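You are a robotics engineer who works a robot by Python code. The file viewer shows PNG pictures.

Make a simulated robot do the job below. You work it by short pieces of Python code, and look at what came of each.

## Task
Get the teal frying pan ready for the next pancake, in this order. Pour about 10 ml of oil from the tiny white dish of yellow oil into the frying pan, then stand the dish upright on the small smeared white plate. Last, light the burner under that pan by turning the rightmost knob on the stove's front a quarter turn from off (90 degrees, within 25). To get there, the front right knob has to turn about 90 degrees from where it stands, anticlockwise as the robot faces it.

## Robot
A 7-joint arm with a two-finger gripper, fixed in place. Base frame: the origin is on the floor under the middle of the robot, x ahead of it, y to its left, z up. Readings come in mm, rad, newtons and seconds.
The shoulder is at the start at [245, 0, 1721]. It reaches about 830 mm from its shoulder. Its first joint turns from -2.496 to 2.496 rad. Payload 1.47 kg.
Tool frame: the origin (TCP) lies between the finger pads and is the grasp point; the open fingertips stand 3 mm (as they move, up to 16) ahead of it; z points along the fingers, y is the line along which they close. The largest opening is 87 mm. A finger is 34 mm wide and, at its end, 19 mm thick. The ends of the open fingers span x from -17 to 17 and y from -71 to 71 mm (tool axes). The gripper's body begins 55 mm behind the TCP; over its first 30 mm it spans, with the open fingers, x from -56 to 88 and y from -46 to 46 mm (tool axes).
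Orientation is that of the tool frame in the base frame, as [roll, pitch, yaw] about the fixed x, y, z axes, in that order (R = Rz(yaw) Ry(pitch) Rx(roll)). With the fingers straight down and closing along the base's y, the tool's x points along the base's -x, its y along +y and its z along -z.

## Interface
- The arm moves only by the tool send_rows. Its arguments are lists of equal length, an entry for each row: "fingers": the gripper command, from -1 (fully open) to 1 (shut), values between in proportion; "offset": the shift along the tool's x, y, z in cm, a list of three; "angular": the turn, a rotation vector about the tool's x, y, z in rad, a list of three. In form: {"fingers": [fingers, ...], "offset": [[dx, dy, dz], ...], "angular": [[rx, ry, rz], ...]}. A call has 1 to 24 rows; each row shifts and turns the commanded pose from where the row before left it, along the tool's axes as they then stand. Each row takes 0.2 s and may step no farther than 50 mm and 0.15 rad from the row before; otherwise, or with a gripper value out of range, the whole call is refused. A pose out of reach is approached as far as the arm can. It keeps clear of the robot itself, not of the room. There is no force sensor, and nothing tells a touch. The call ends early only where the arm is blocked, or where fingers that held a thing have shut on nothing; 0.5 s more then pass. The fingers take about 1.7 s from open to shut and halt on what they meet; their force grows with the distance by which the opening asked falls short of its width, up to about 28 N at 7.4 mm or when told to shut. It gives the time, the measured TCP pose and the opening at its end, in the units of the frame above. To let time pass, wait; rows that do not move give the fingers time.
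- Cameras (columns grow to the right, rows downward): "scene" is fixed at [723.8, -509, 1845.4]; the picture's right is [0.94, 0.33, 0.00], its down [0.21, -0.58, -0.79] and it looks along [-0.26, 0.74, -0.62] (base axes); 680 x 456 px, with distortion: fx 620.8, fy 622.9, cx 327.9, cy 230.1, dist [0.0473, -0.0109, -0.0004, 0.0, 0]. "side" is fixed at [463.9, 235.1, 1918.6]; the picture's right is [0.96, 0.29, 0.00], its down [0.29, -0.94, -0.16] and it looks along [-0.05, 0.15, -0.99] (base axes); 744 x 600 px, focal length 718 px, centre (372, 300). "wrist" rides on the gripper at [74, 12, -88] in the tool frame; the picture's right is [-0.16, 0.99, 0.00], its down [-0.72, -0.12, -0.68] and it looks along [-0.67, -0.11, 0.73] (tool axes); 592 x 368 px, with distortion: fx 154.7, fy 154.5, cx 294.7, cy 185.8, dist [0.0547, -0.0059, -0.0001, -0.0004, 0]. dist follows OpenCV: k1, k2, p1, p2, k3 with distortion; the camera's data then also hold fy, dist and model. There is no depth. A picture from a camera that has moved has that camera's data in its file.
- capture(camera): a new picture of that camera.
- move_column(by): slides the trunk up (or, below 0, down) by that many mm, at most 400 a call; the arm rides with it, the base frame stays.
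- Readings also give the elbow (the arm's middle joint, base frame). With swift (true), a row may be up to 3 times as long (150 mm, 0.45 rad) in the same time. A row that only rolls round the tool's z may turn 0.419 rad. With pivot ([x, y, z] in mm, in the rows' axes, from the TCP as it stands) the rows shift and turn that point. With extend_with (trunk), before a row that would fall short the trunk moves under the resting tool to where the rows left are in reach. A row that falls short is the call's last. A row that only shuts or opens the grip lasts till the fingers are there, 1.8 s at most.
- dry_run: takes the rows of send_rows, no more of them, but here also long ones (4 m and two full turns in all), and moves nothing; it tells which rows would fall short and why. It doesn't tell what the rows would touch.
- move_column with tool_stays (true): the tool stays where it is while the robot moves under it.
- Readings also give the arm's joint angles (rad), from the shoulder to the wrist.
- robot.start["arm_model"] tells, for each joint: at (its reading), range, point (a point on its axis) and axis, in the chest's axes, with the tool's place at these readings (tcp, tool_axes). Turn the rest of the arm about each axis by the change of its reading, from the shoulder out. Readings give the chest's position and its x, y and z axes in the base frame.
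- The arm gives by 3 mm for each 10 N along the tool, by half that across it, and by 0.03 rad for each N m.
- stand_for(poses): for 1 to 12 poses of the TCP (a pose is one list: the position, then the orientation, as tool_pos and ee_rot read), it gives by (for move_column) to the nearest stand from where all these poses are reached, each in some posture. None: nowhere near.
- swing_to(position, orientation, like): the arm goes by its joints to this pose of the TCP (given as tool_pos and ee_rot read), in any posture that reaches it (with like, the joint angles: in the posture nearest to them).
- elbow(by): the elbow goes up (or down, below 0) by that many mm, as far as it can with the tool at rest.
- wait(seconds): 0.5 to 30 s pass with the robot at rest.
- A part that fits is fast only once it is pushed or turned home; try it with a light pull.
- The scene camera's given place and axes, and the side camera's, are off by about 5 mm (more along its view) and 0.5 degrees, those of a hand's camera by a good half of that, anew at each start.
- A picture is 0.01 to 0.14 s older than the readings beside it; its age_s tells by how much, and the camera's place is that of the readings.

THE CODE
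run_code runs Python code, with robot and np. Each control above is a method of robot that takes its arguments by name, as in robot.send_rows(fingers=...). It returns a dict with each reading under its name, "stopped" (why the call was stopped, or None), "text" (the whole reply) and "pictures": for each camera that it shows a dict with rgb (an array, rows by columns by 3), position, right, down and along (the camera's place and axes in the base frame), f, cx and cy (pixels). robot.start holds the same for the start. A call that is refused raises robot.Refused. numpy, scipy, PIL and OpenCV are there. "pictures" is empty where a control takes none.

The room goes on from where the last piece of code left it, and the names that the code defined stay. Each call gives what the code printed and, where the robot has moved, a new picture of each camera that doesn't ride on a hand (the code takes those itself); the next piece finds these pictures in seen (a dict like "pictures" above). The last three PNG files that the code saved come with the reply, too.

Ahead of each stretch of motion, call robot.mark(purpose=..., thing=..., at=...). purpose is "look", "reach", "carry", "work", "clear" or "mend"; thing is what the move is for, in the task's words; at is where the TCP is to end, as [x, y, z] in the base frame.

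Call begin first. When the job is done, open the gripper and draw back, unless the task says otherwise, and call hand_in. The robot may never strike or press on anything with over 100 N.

Request:
begin()

```text
The code runs in /workdir/runs/start0.
time_s: 0.0
tool_pos: [238.3, 389.8, 1289.9]
ee_rot: [3.141, 0.0, 3.14]
width: 86.5
joint angles: [-1.04, 0.194, -0.595, 0.34, -1.075, -0.686, 1.264]
elbow: [189.3, 238.9, 1473.5]
trunk travel left (down, up): [-1011.0, 229.0]
chest position: [0.0, 0.1, 1634.9]
chest axes: [[1.0, 0.0004, 0.0], [-0.0004, 1.0, 0.0], [0.0, 0.0, 1.0]]
at 0 s; pictures: scene, side
```

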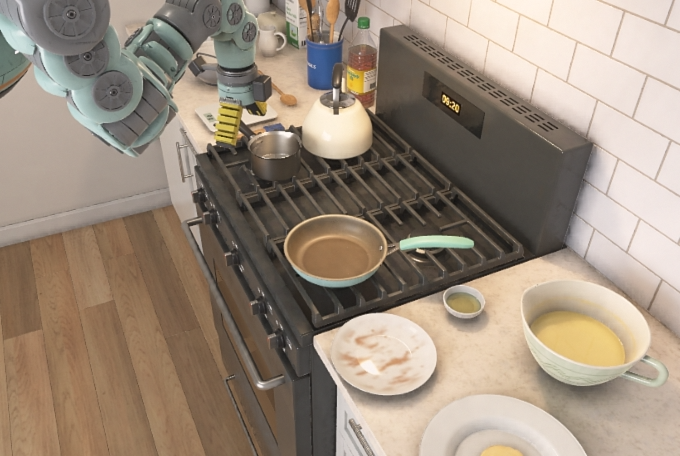

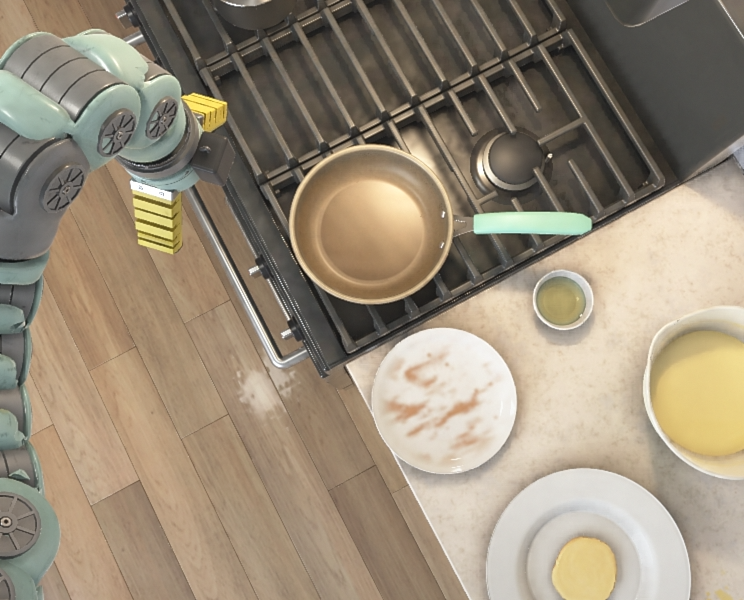

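```python
import json
s=robot.start
for k,v in s.items():
    if k=='pictures':
        for c,p in v.items():
            print(c,{a:(b if a!='rgb' else b.shape) for a,b in p.items()})
    else: print(k,v)
from PIL import Image
P={}
for c in ['scene','side','wrist']:
    r=robot.capture(camera=c)
    P[c]=r['pictures'][c]
    print(c,{a:(b if a!='rgb' else b.shape) for a,b in P[c].items()})
    im=Image.fromarray(P[c]['rgb']); im.resize((im.width*2,im.height*2),Image.LANCZOS).save(c+'0.png')
P0=dict(P)
```

```text
stopped None
text time_s: 0.0
tool_pos: [238.3, 389.8, 1289.9]
ee_rot: [3.141, 0.0, 3.14]
width: 86.5
joint angles: [-1.04, 0.194, -0.595, 0.34, -1.075, -0.686, 1.264]
elbow: [189.3, 238.9, 1473.5]
trunk travel left (down, up): [-1011.0, 229.0]
chest position: [0.0, 0.1, 1634.9]
chest axes: [[1.0, 0.0004, 0.0], [-0.0004, 1.0, 0.0], [0.0, 0.0, 1.0]]
time_s 0.0
tool_pos [238.3, 389.8, 1289.9]
ee_rot [3.141, 0.0, 3.14]
width 86.5
joint angles [-1.04, 0.194, -0.595, 0.34, -1.075, -0.686, 1.264]
elbow [189.3, 238.9, 1473.5]
trunk travel left (down, up) [-1011.0, 229.0]
chest position [0.0, 0.1, 1634.9]
chest axes [[1.0, 0.0004, 0.0], [-0.0004, 1.0, 0.0], [0.0, 0.0, 1.0]]
scene {'position': array([ 723.8, -509. , 1845.4]), 'right': array([0.9422, 0.3349, 0.    ]), 'down': array([ 0.2069, -0.582 , -0.7864]), 'along': array([-0.2634,  0.741 , -0.6177]), 'f': 620.8, 'cx': 327.9, 'cy': 230.1, 'fy': 622.9, 'dist': array([ 0.0473, -0.0109, -0.0004,  0.    ,  0.    ]), 'model': 'radial', 'age_s': 0.118, 'rgb': (456, 680, 3)}
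wrist {'position': array([ 164.1,  400.3, 1378.5]), 'right': array([0.1581, 0.9874, 0.0012]), 'down': array([ 0.7246, -0.1168,  0.6792]), 'along': array([ 0.6708, -0.1065, -0.734 ]), 'f': 154.7, 'cx': 294.7, 'cy': 185.8, 'fy': 154.5, 'dist': array([ 0.0547, -0.0059, -0.0001, -0.0004,  0.    ]), 'model': 'radial', 'age_s': 0.026, 'rgb': (368, 592, 3)}
side {'position': array([ 463.9,  235.1, 1918.6]), 'right': array([0.9565, 0.2918, 0.    ]), 'down': array([ 0.2883, -0.9448, -0.1554]), 'along': array([-0.0454,  0.1487, -0.9878]), 'f': 717.7, 'cx': 372.0, 'cy': 300.0, 'age_s': 0.114, 'rgb': (600, 744, 3)}
arm_model {'at': [-1.04039, 0.19321, -0.59516, 0.33964, -1.07582, -0.68661, 1.26362], 'range': [[-2.46091, 2.46091], [-0.41888, 0.64577], [-0.62832, 0.62832], [-0.29671, 0.64577], [-2.86234, 2.86234], [-0.68068, 0.68068], [-3.00197, 3.00197]], 'point': [[245.0, 0.0, 85.0], [258.5, 23.1, -89.6], [259.6, 76.9, -161.4], [189.2, 236.7, -162.2], [201.8, 276.3, -140.1], [237.5, 389.1, -163.0], [237.5, 389.1, -223.0]], 'axis': [[0.0, 0.0, -1.0], [2.5879, -1.5175, 0.0], [-0.8464, -1.4434, -1.0955], [2.3107, 1.0032, -3.1071], [0.2667, 0.8414, 0.47], [2.8598, -0.9062, -0.0002], [-0.0001, 0.0, -1.0]], 'slides': [False, False, False, False, False, False, False], 'tcp': [237.5, 389.1, -345.4], 'tool_axes': [[-1.0, -0.0003, 0.0001], [-0.0003, 1.0, 0.0], [-0.0001, 0.0, -1.0]]}
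scene {'position': array([ 723.8, -509. , 1845.4]), 'right': array([0.9422, 0.3349, 0.    ]), 'down': array([ 0.2069, -0.582 , -0.7864]), 'along': array([-0.2634,  0.741 , -0.6177]), 'f': 620.8, 'cx': 327.9, 'cy': 230.1, 'fy': 622.9, 'dist': array([ 0.0473, -0.0109, -0.0004,  0.    ,  0.    ]), 'model': 'radial', 'age_s': 0.118, 'rgb': (456, 680, 3)}
side {'position': array([ 463.9,  235.1, 1918.6]), 'right': array([0.9565, 0.2918, 0.    ]), 'down': array([ 0.2883, -0.9448, -0.1554]), 'along': array([-0.0454,  0.1487, -0.9878]), 'f': 717.7, 'cx': 372.0, 'cy': 300.0, 'age_s': 0.114, 'rgb': (600, 744, 3)}
wrist {'position': array([ 164.1,  400.3, 1378.5]), 'right': array([0.1581, 0.9874, 0.0012]), 'down': array([ 0.7246, -0.1168,  0.6792]), 'along': array([ 0.6708, -0.1065, -0.734 ]), 'f': 154.7, 'cx': 294.7, 'cy': 185.8, 'fy': 154.5, 'dist': array([ 0.0547, -0.0059, -0.0001, -0.0004,  0.    ]), 'model': 'radial', 'age_s': 0.026, 'rgb': (368, 592, 3)}
at 0 s; pictures: scene0.png, side0.png, wrist0.png
```

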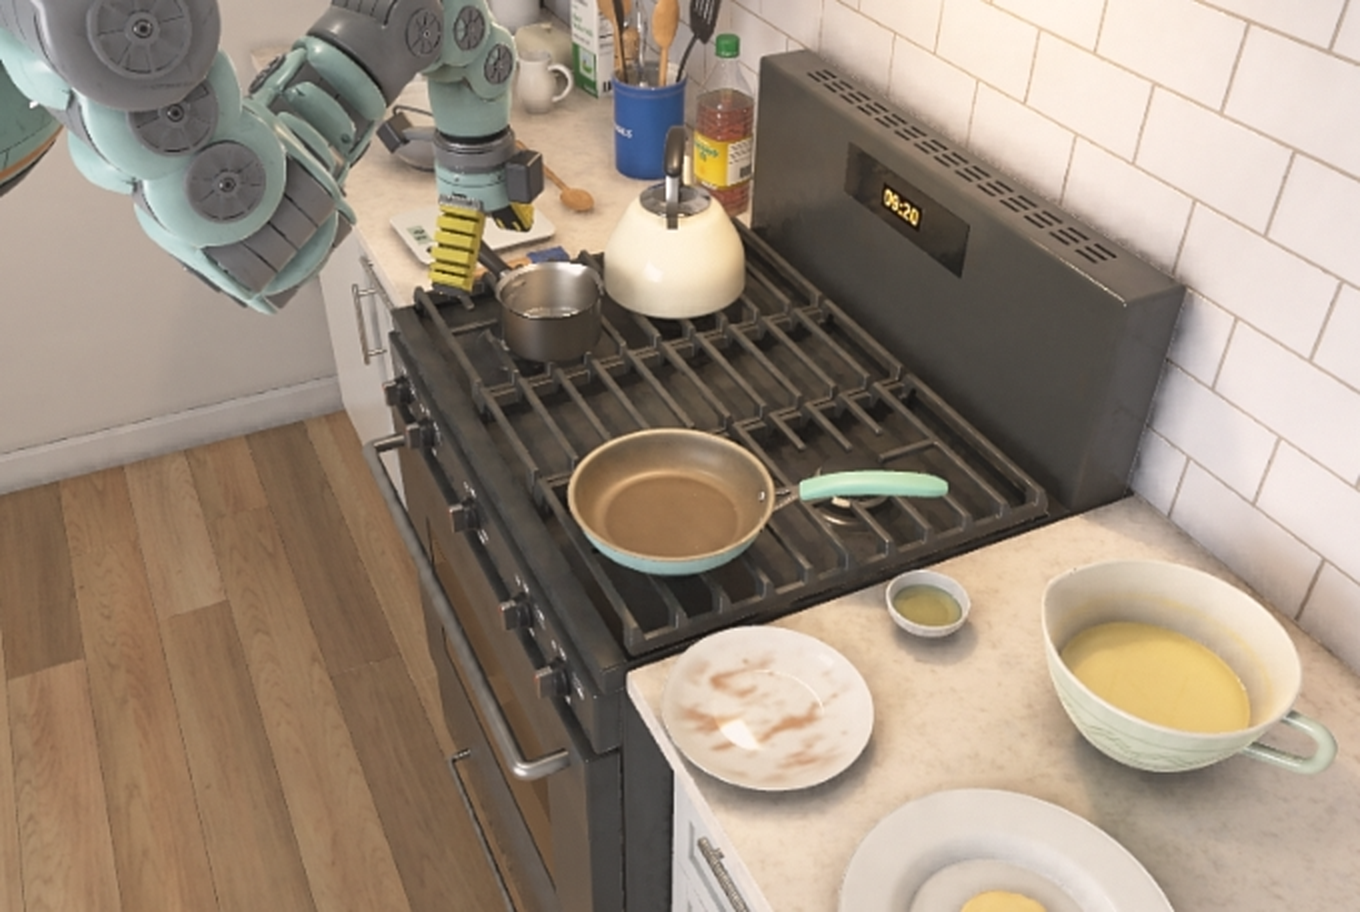

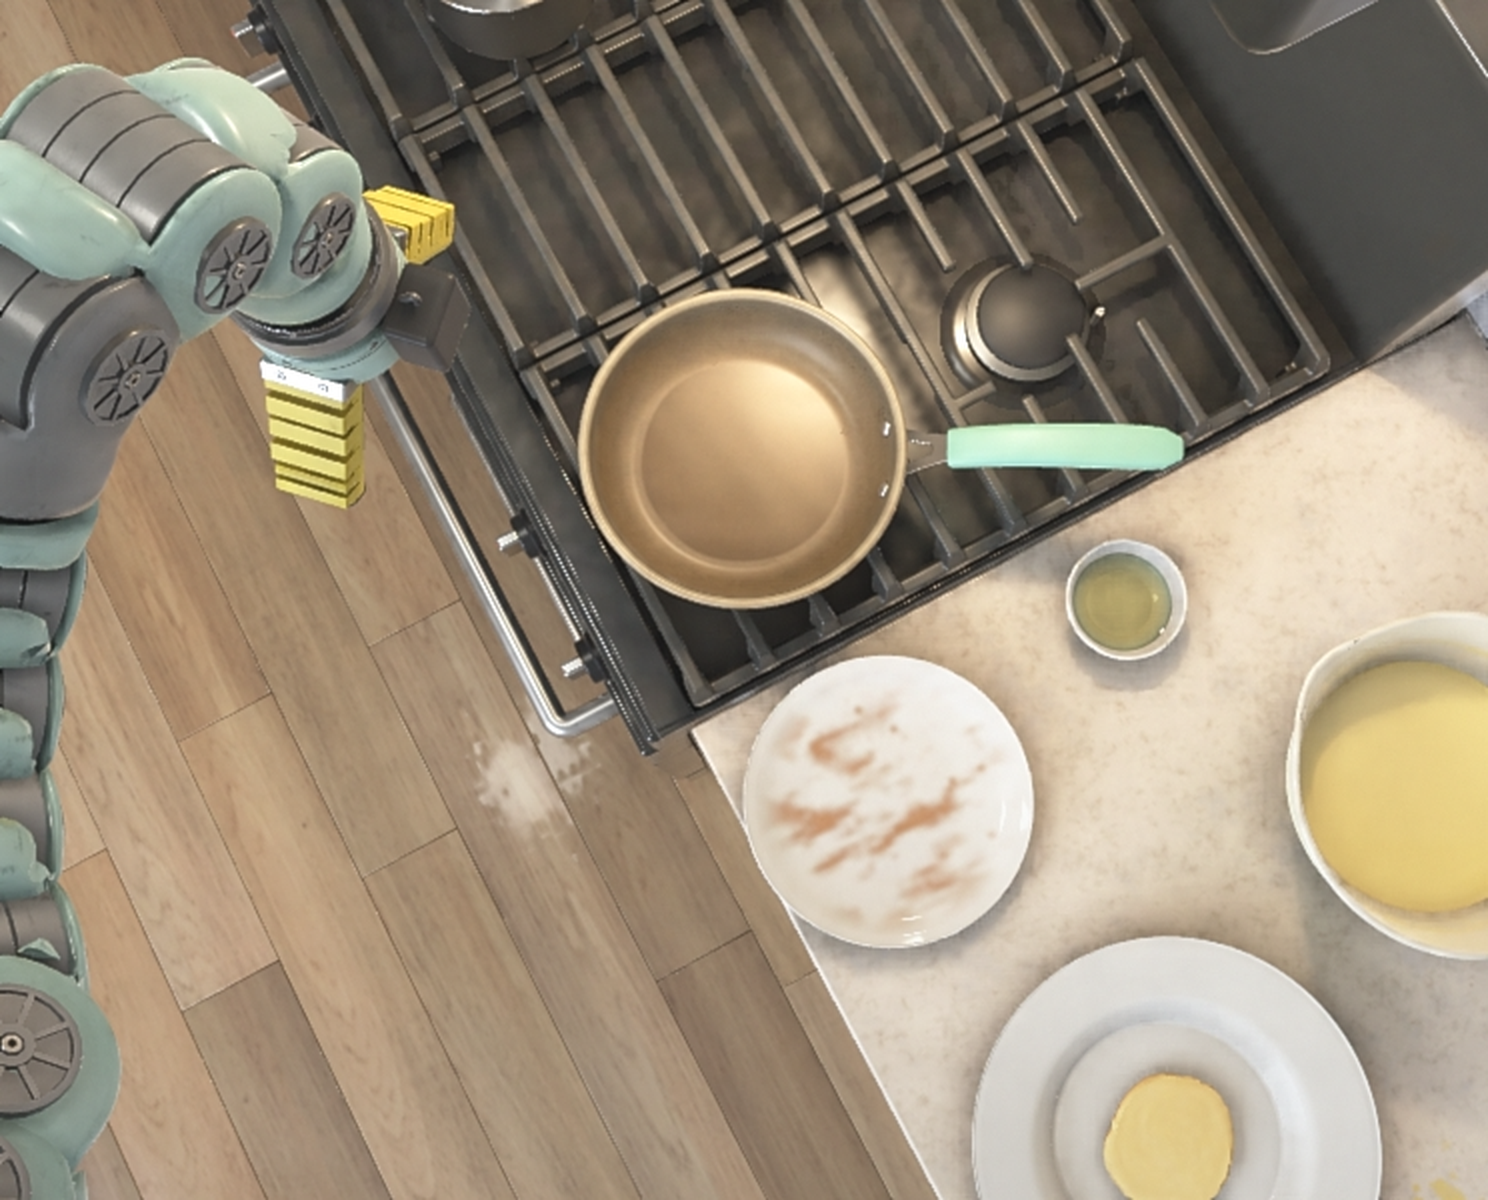

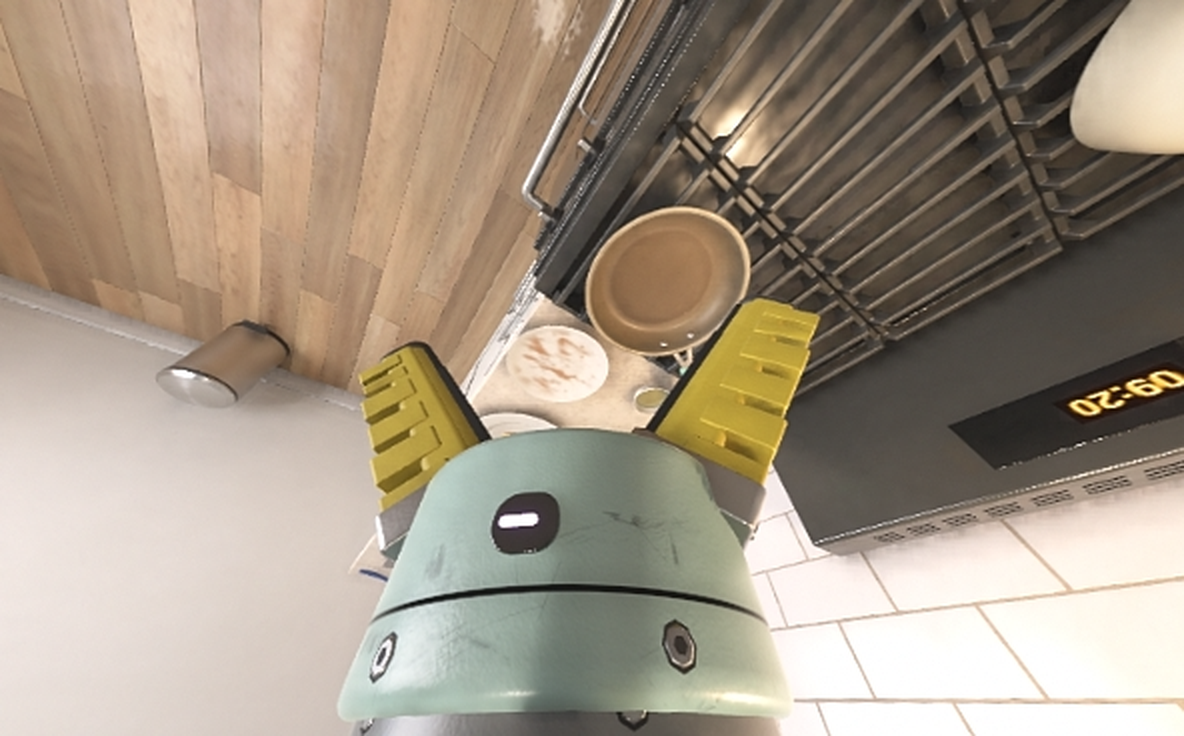

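```python
import cv2
from scipy.spatial.transform import Rotation as Rot
from scipy.optimize import least_squares
def camR(p): return np.array([p['right'],p['down'],p['along']],float)
def proj(p,X):
    X=np.atleast_2d(np.array(X,float))
    c=(X-np.array(p['position']))@camR(p).T
    x=c[:,0]/c[:,2]; y=c[:,1]/c[:,2]
    if 'dist' in p and p['dist'] is not None:
        k1,k2,p1,p2,k3=p['dist']; r2=x*x+y*y
        g=1+k1*r2+k2*r2**2+k3*r2**3
        x,y=x*g+2*p1*x*y+p2*(r2+2*x*x), y*g+p1*(r2+2*y*y)+2*p2*x*y
    return np.stack([p['f']*x+p['cx'],p.get('fy',p['f'])*y+p['cy']],1)
def ray(p,uv):
    uv=np.atleast_2d(np.array(uv,float))
    K=np.array([[p['f'],0,p['cx']],[0,p.get('fy',p['f']),p['cy']],[0,0,1]])
    d=np.array(p.get('dist',np.zeros(5)),float)
    n=cv2.undistortPointsIter(uv.reshape(-1,1,2),K,d,None,None,(cv2.TERM_CRITERIA_COUNT,50,0)).reshape(-1,2)
    v=np.c_[n,np.ones(len(n))]@camR(p)
    return v/np.linalg.norm(v,axis=1,keepdims=True)
def atz(p,uv,z):
    v=ray(p,uv); o=np.array(p['position'])
    return o+v*((z-o[2])/v[:,2:3])
def tri(obs):
    A=np.zeros((3,3));b=np.zeros(3)
    for p,uv in obs:
        v=ray(p,uv)[0];M=np.eye(3)-np.outer(v,v);A+=M;b+=M@np.array(p['position'])
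    X=np.linalg.solve(A,b)
    return X,[ (proj(p,X)[0]-np.array(uv)).round(1) for p,uv in obs]
def crop(p,box,sc,name,pts=None,grid=True,step=10):
    x0,y0,x1,y1=box
    im=Image.fromarray(p['rgb']).crop(box).resize(((x1-x0)*sc,(y1-y0)*sc),Image.BICUBIC)
    a=np.array(im).copy()
    if grid:
        for x in range((x0//step+1)*step,x1,step):
            X=int((x-x0+.5)*sc); cv2.line(a,(X,0),(X,8),(255,0,0),1); cv2.putText(a,str(x),(X-12,20),cv2.FONT_HERSHEY_SIMPLEX,.4,(255,0,0),1)
        for y in range((y0//step+1)*step,y1,step):
            Y=int((y-y0+.5)*sc); cv2.line(a,(0,Y),(8,Y),(255,0,0),1); cv2.putText(a,str(y),(10,Y+4),cv2.FONT_HERSHEY_SIMPLEX,.4,(255,0,0),1)
    if pts is not None:
        cols=[(255,0,0),(0,255,0),(0,0,255),(255,0,255),(0,255,255)]
        for i,pp in enumerate(pts):
            for u,v in np.atleast_2d(pp):
                cv2.circle(a,(int((u-x0+.5)*sc),int((v-y0+.5)*sc)),2,cols[i%5],-1)
    Image.fromarray(a).save(name)
crop(P['scene'],(430,272,500,332),14,'a.png')
crop(P['side'],(520,258,606,344),11,'b.png')
crop(P['scene'],(220,270,330,400),8,'c.png')
```

```text
at 0 s; pictures: a.png, b.png, c.png
```

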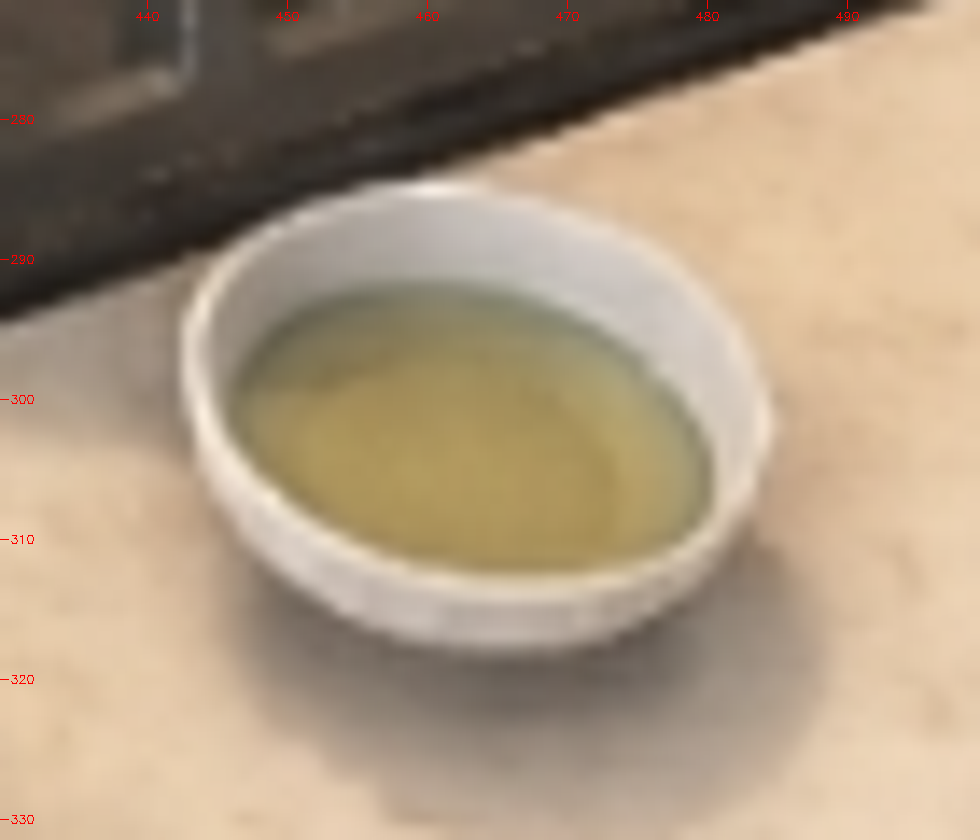

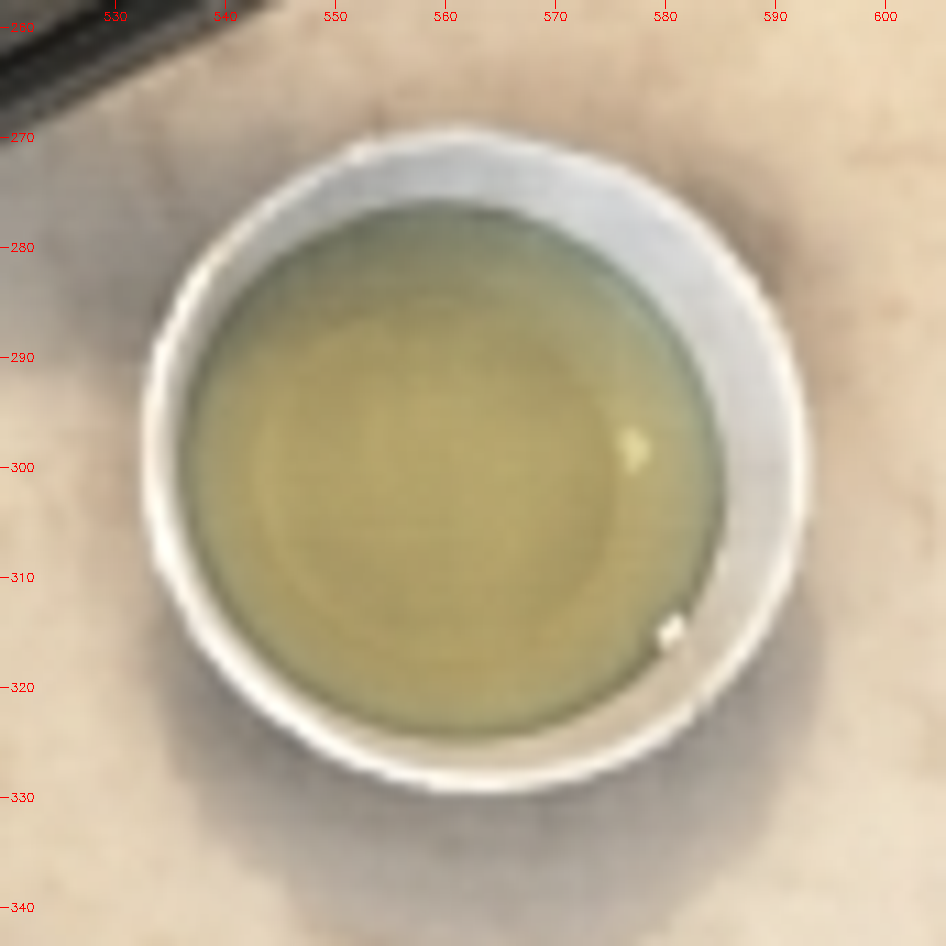

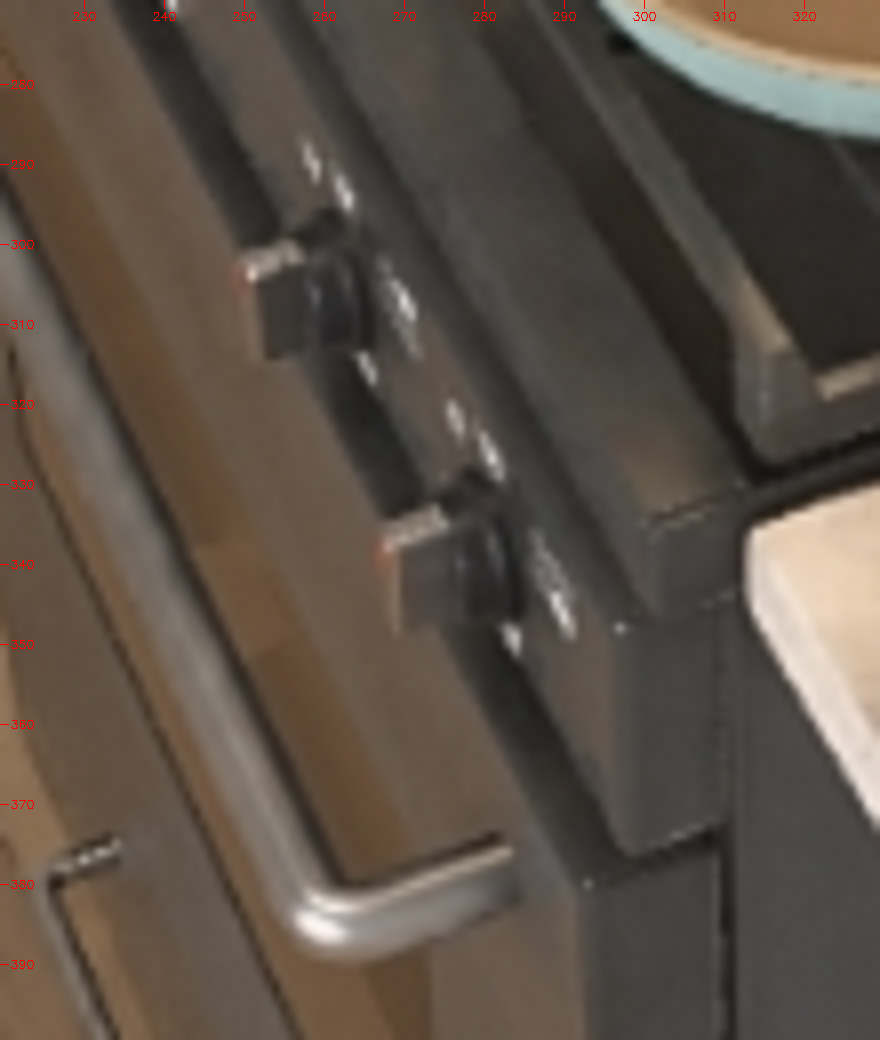

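```python
def fromcrop(pts,box,sc): return np.array(pts,float)/sc+np.array(box[:2])-.5
def circ(c,r,n=100):
    t=np.linspace(0,2*np.pi,n,endpoint=False); return np.c_[c[0]+r*np.cos(t),c[1]+r*np.sin(t),np.full(n,c[2])]
def fitcirc(obs,x0):
    def res(x):
        o=[]
        for p,uv in obs:
            X=atz(p,uv,x[2]); o+=list(np.hypot(X[:,0]-x[0],X[:,1]-x[1])-x[3])
        return o
    r=least_squares(res,x0); return r.x.round(2),np.std(r.fun).round(2)
def fit1(p,uv,z):
    X=atz(p,uv,z)
    r=least_squares(lambda x:np.hypot(X[:,0]-x[0],X[:,1]-x[1])-x[2],[X[:,0].mean(),X[:,1].mean(),30]); return r.x.round(2),np.std(r.fun).round(2)
bs=(430,272,500,332);bd=(520,258,606,344)
rim_s=fromcrop([(182,350),(205,280),(290,212),(420,181),(560,202),(680,262),(750,345),(773,425),(738,515),(660,570),(520,593),(400,576),(290,524),(210,445)],bs,14)
rim_d=fromcrop([(141,440),(158,342),(205,262),(280,190),(360,143),(460,125),(600,148),(700,208),(770,295),(810,450),(795,585),(740,680),(650,755),(490,794),(350,765),(235,688),(160,565)],bd,11)
oil_s=fromcrop([(228,405),(260,335),(330,295),(430,281),(540,302),(630,352),(695,420),(714,480)],bs,14)
oil_d=fromcrop([(178,460),(198,355),(260,270),(340,218),(435,200),(540,218),(640,282),(705,380),(725,480),(712,580),(630,688),(550,727),(460,742),(360,722),(260,655),(200,570)],bd,11)
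print('rim',fitcirc([(P['scene'],rim_s),(P['side'],rim_d)],[700,450,940,40]))
print('oil',fitcirc([(P['scene'],oil_s),(P['side'],oil_d)],[700,450,940,40]))
for z in [920,930,940,950,960]:
    print(z,fit1(P['scene'],rim_s,z),fit1(P['side'],rim_d,z))
print('counter corner',tri([(P['scene'],(313,335.7)),(P['side'],(345,366))]))
crop(P['side'],(235,240,365,400),7,'a.png')
crop(P['scene'],(320,300,450,405),8,'b.png')
crop(P['side'],(360,315,530,485),6,'c.png')
```

```text
rim (array([675.08, 463.42, 931.33,  43.12]), np.float64(1.99))
oil (array([674.76, 463.98, 917.07,  35.64]), np.float64(1.98))
920 (array([677.34, 476.34,  43.82]), np.float64(0.29)) (array([675.09, 465.17,  43.31]), np.float64(0.48))
930 (array([677.84, 465.7 ,  43.34]), np.float64(0.28)) (array([672.98, 462.87,  42.88]), np.float64(0.47))
940 (array([678.34, 455.05,  42.87]), np.float64(0.28)) (array([670.86, 460.56,  42.45]), np.float64(0.47))
950 (array([678.85, 444.4 ,  42.4 ]), np.float64(0.28)) (array([668.75, 458.26,  42.01]), np.float64(0.46))
960 (array([679.35, 433.75,  41.92]), np.float64(0.28)) (array([666.63, 455.96,  41.58]), np.float64(0.46))
counter corner (array([408.65810859, 286.71711416, 903.50784172]), [array([-0.2, -0. ]), array([ 0.2, -0.1])])
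at 0 s; pictures: a.png, b.png, c.png
```

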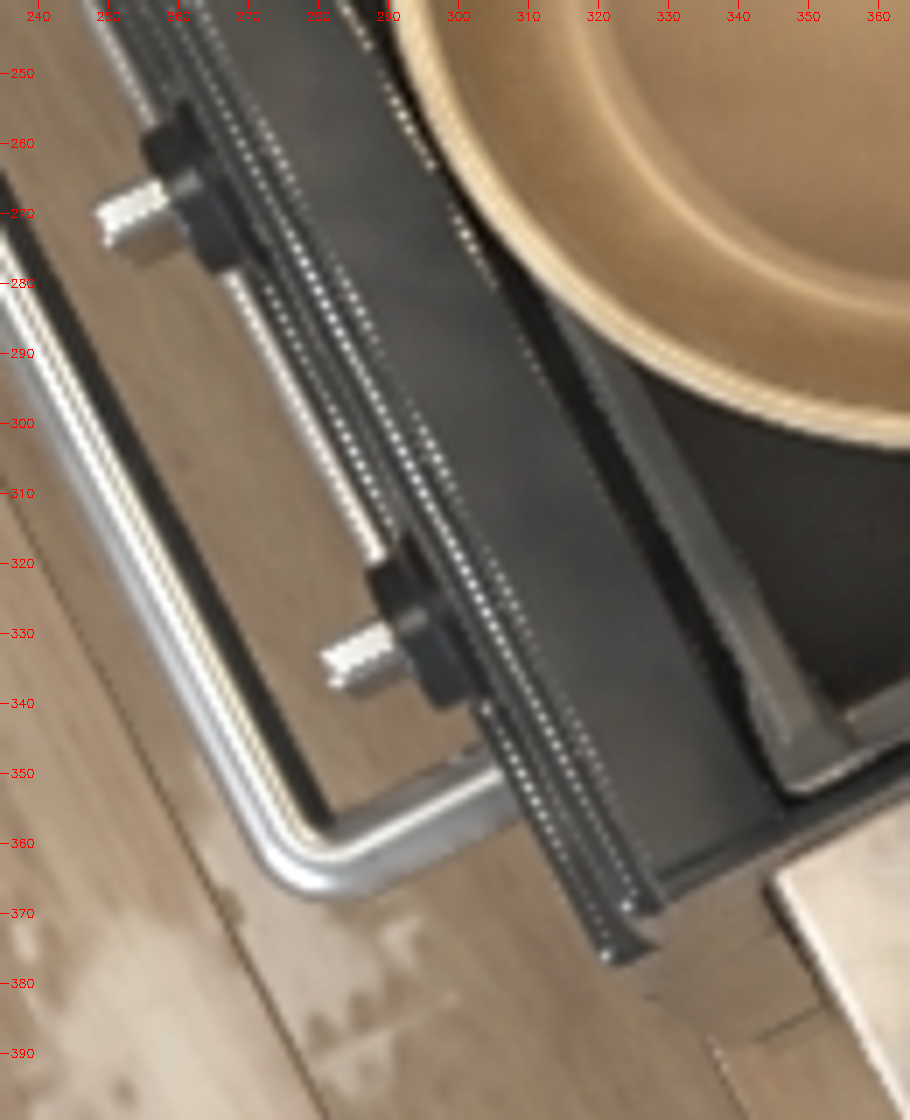

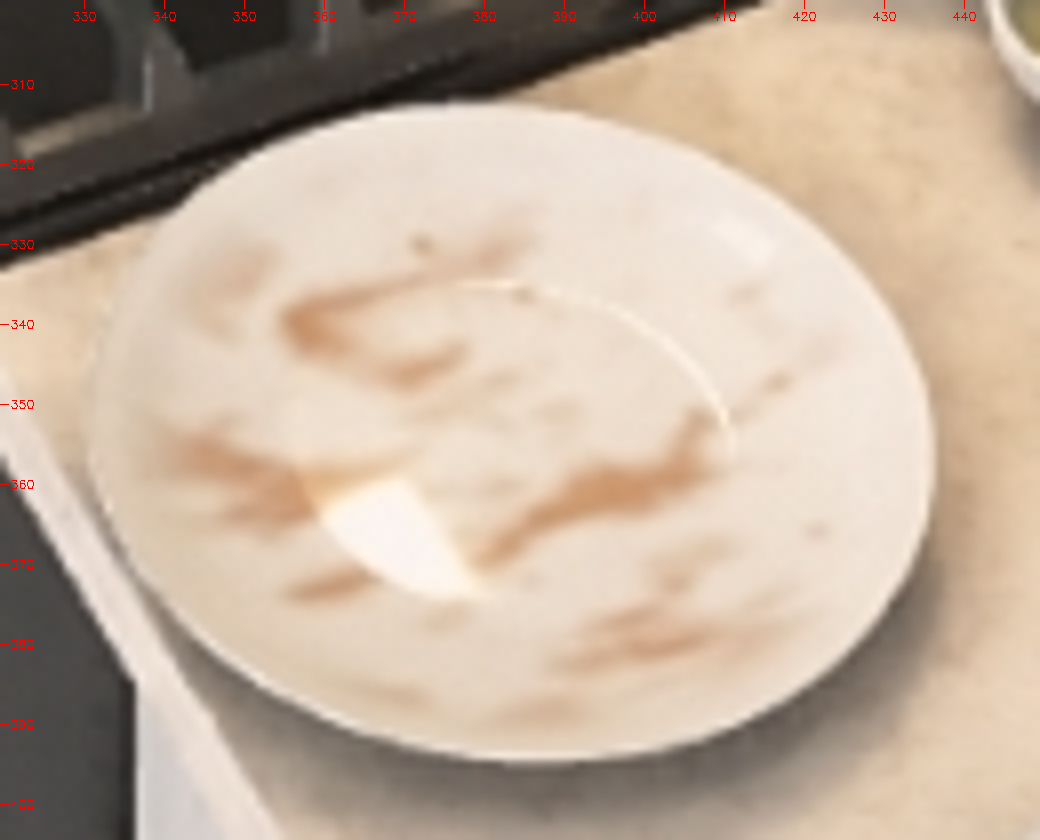

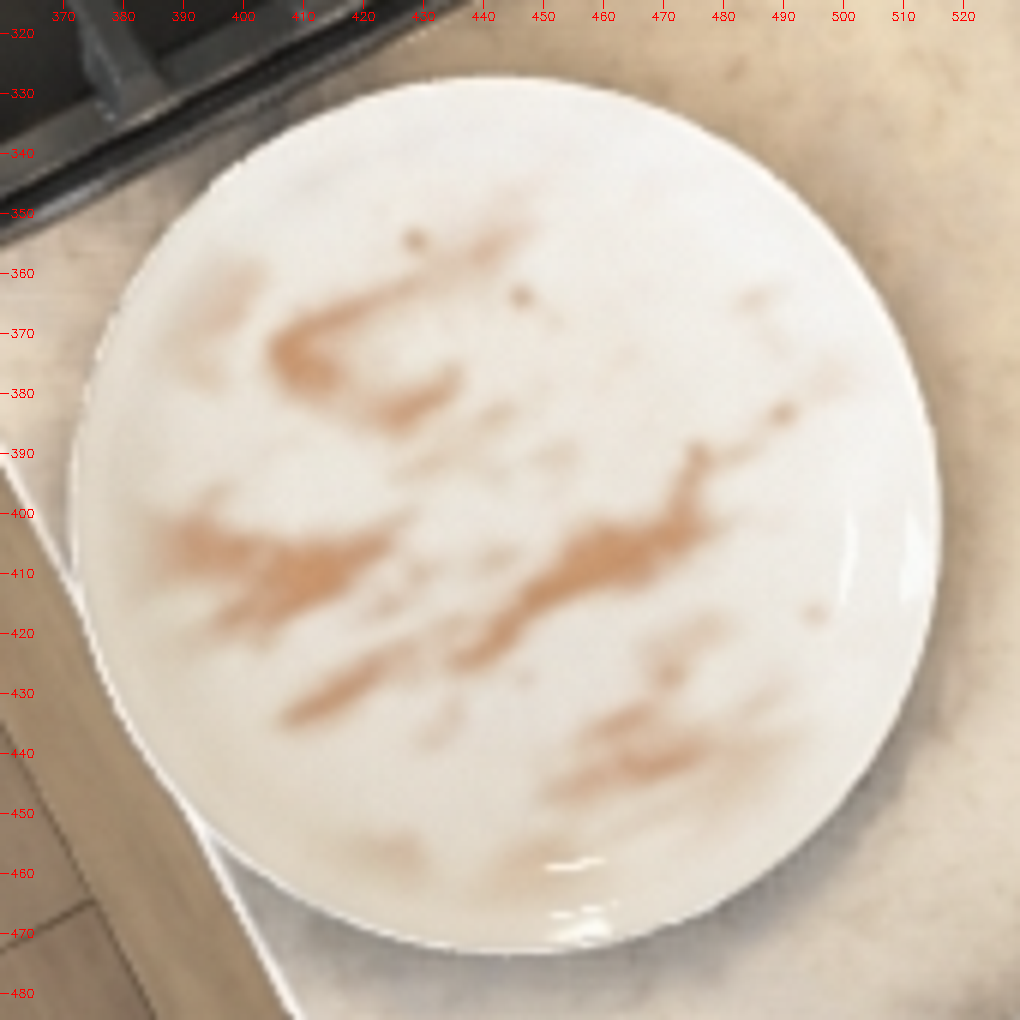

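```python
b1=(320,300,450,405);b2=(360,315,530,485)
pl_s=fromcrop([(85,420),(190,192),(300,130),(470,100),(640,128),(780,195),(890,310),(935,450),(900,590),(780,705),(550,762),(350,730),(200,650),(110,530)],b1,8)
pl_d=fromcrop([(70,510),(120,310),(240,162),(370,93),(500,75),(700,120),(850,250),(930,410),(941,550),(880,735),(740,885),(510,955),(320,915),(130,730)],b2,6)
print('plate rim',fitcirc([(P['scene'],pl_s),(P['side'],pl_d)],[550,280,920,100]))
for a,b in [((421,243),(415,240)),((523,295),(520,297)),((779,382),(783,413)),((817,530),(815,613)),((678,578),(672,675)),((530,581),(525,678)),((300,328),(293,355)),((697,420),(699,455)),((610,487),(600,558)),((478,558),(468,660))]:
    X,e=tri([(P['scene'],fromcrop(a,b1,8)),(P['side'],fromcrop(b,b2,6))]);print(X.round(1),e)
k1=(220,270,330,400);k2=(235,240,365,400)
for n,a,b in [('k tip top',(385,538),(326,668)),('k base top',(443,516),(393,637)),('k2 tip top',(247,267),(103,220)),('k2 base top',(300,250),(163,192)),('handle corner',(325,915),(315,870)),('panel corner',(621,628),(606,957)),('top corner',(652,525),(627,906))]:
    X,e=tri([(P['scene'],fromcrop(a,k1,8)),(P['side'],fromcrop(b,k2,7))]);print(n,X.round(1),e)
crop(P['scene'],(195,40,295,165),8,'a.png')
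crop(P['side'],(100,80,250,265),6,'b.png')
crop(P['wrist'],(160,130,430,300),5,'c.png')
```

```text
plate rim (array([553.86, 282.26, 919.5 , 101.47]), np.float64(1.58))
[517.3 336.4 909.2] [array([-0.5,  0. ]), array([ 0.7, -0.1])]
[545.2 331.2 905.7] [array([-0.7,  0. ]), array([ 1. , -0.1])]
[611.9 323.2 907.5] [array([-1. ,  0.1]), array([ 1.4, -0.1])]
[631.  280.8 908.1] [array([-1. ,  0.1]), array([ 1.3, -0.1])]
[603.2 257.5 906. ] [array([-0.8,  0. ]), array([ 1.1, -0.1])]
[570.6 246.8 903.9] [array([-0.6,  0. ]), array([ 0.8, -0.1])]
[496.9 302.2 906. ] [array([-0.1, -0. ]), array([ 0.1, -0.1])]
[595.7 308.2 903.6] [array([-0.7,  0.1]), array([ 1. , -0.1])]
[580.6 278.6 905.8] [array([-1.1,  0.1]), array([ 1.6, -0.1])]
[557.1 247.  906.4] [array([-0.8,  0. ]), array([ 1.1, -0.1])]
k tip top [297.5 306.1 839.1] [array([0.5, 0. ]), array([-0.7, -0. ])]
k base top [309.8 316.6 841.4] [array([0.4, 0. ]), array([-0.6, -0. ])]
k2 tip top [220.2 385.1 840.9] [array([0.6, 0.1]), array([-1., -0.])]
k2 base top [231.7 394.8 842.5] [array([0.4, 0. ]), array([-0.6, -0. ])]
handle corner [291.2 266.6 725.3] [array([1.1, 0.1]), array([-1.5,  0. ])]
panel corner [380.5 264.4 880.1] [array([-1.1, -0.1]), array([ 1.5, -0.1])]
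top corner [384.6 274.8 908.9] [array([-1.5, -0.1]), array([ 2.1, -0.1])]
at 0 s; pictures: a.png, b.png, c.png
```

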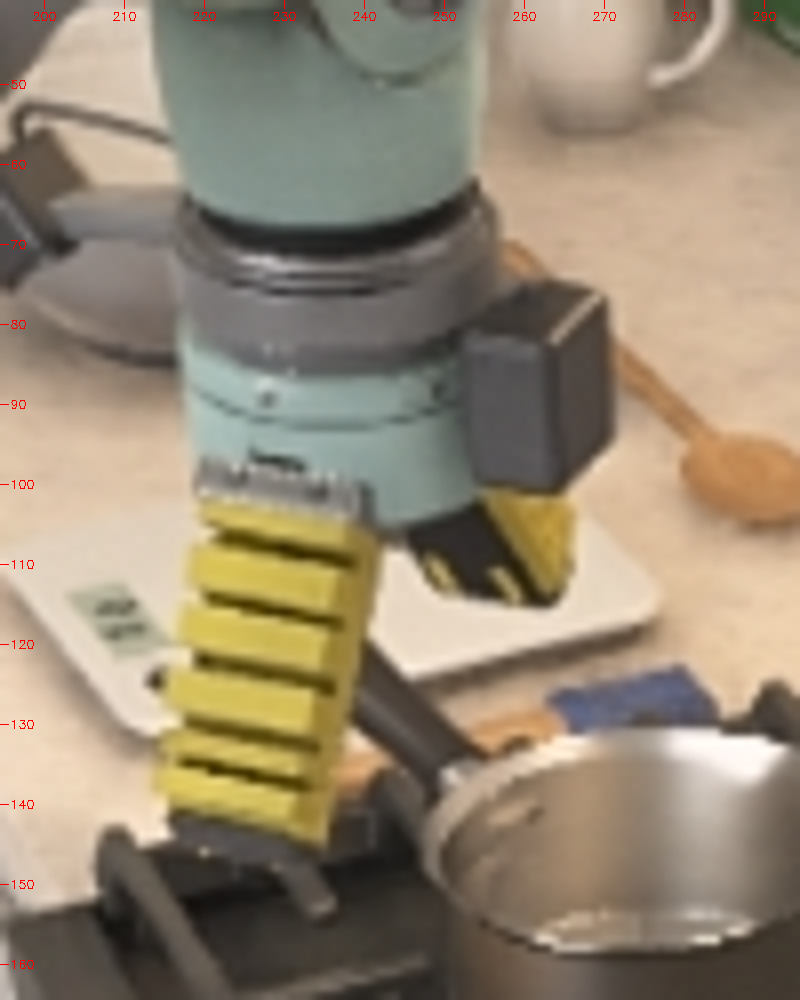

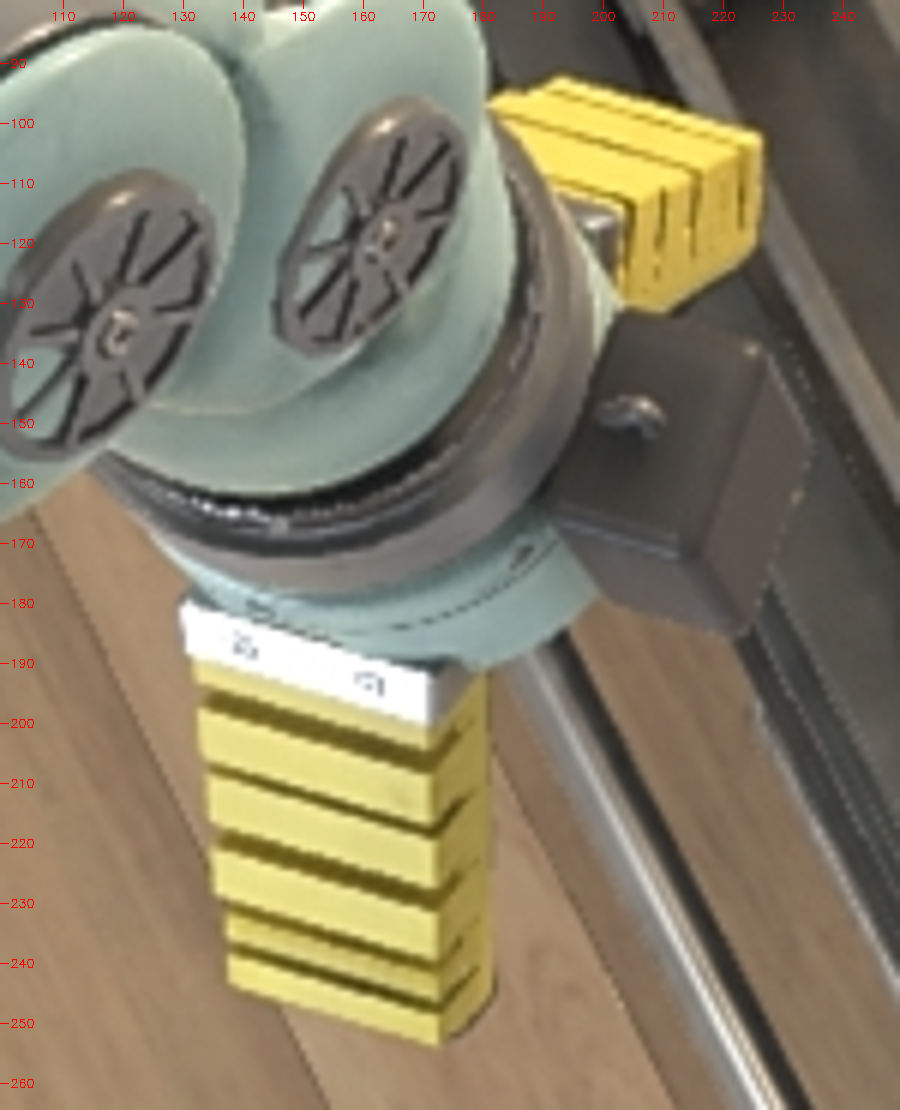

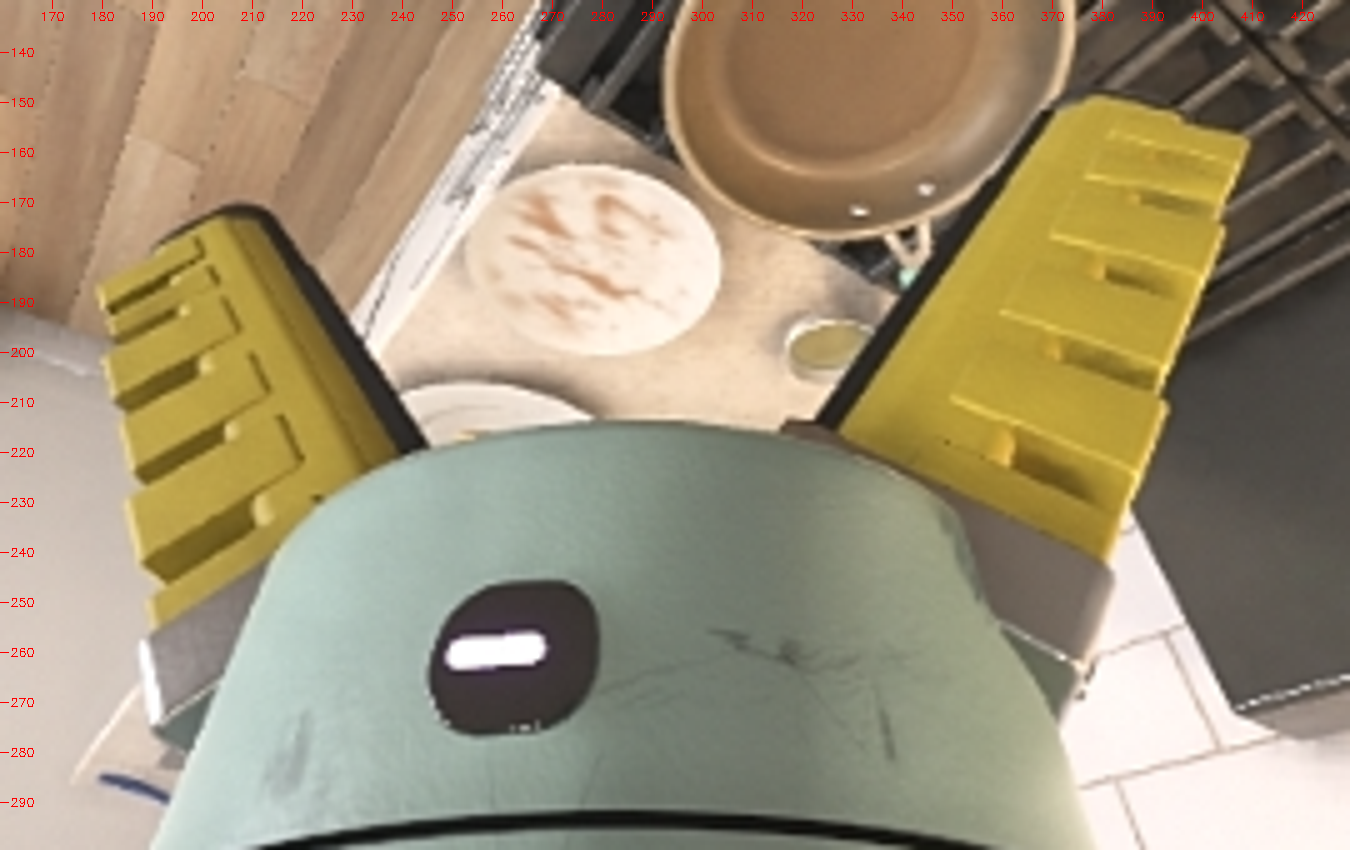

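```python
def Rof(r): return Rot.from_euler('xyz',r['ee_rot']).as_matrix()
R0=Rof(s);T0=np.array(s['tool_pos'])
def tool_plane(p,uv,x,R,T):
    v=ray(p,uv)@R; o=(np.array(p['position'])-T)@R
    return o+v*((x-o[0])/v[:,0:1])
bw=(160,130,430,300)
pts=[(818,420),(930,262),(1040,112),(1085,93),(1150,100),(1180,122),(1248,140),(1225,230),(1168,402),(1110,565),(1080,660),(428,446),(340,305),(272,212),(235,203),(160,243),(97,288),(103,360),(125,500),(142,640)]
print(tool_plane(P['wrist'],fromcrop(pts,bw,5),17,R0,T0).round(1))
crop(P['scene'],(275,200,485,300),6,'a.png')
crop(P['side'],(280,135,470,315),6,'b.png')
```

```text
[[ 17.   14.2 -46.3]
 [ 17.   28.3 -27.6]
 [ 17.   47.3  -2.7]
 [ 17.   53.5   0.1]
 [ 17.   59.5  -3.5]
 [ 17.   60.5  -8.8]
 [ 17.   65.1 -13.9]
 [ 17.   56.2 -27.8]
 [ 17.   42.4 -47.6]
 [ 17.   32.7 -61.1]
 [ 17.   28.3 -67.3]
 [ 17.  -22.4 -44.9]
 [ 17.  -38.4 -23.3]
 [ 17.  -55.2  -2.2]
 [ 17.  -62.1   1.2]
 [ 17.  -69.4  -6.3]
 [ 17.  -73.5 -14.5]
 [ 17.  -64.9 -28. ]
 [ 17.  -51.2 -47.5]
 [ 17.  -42.  -61.1]]
at 0 s; pictures: a.png, b.png
```

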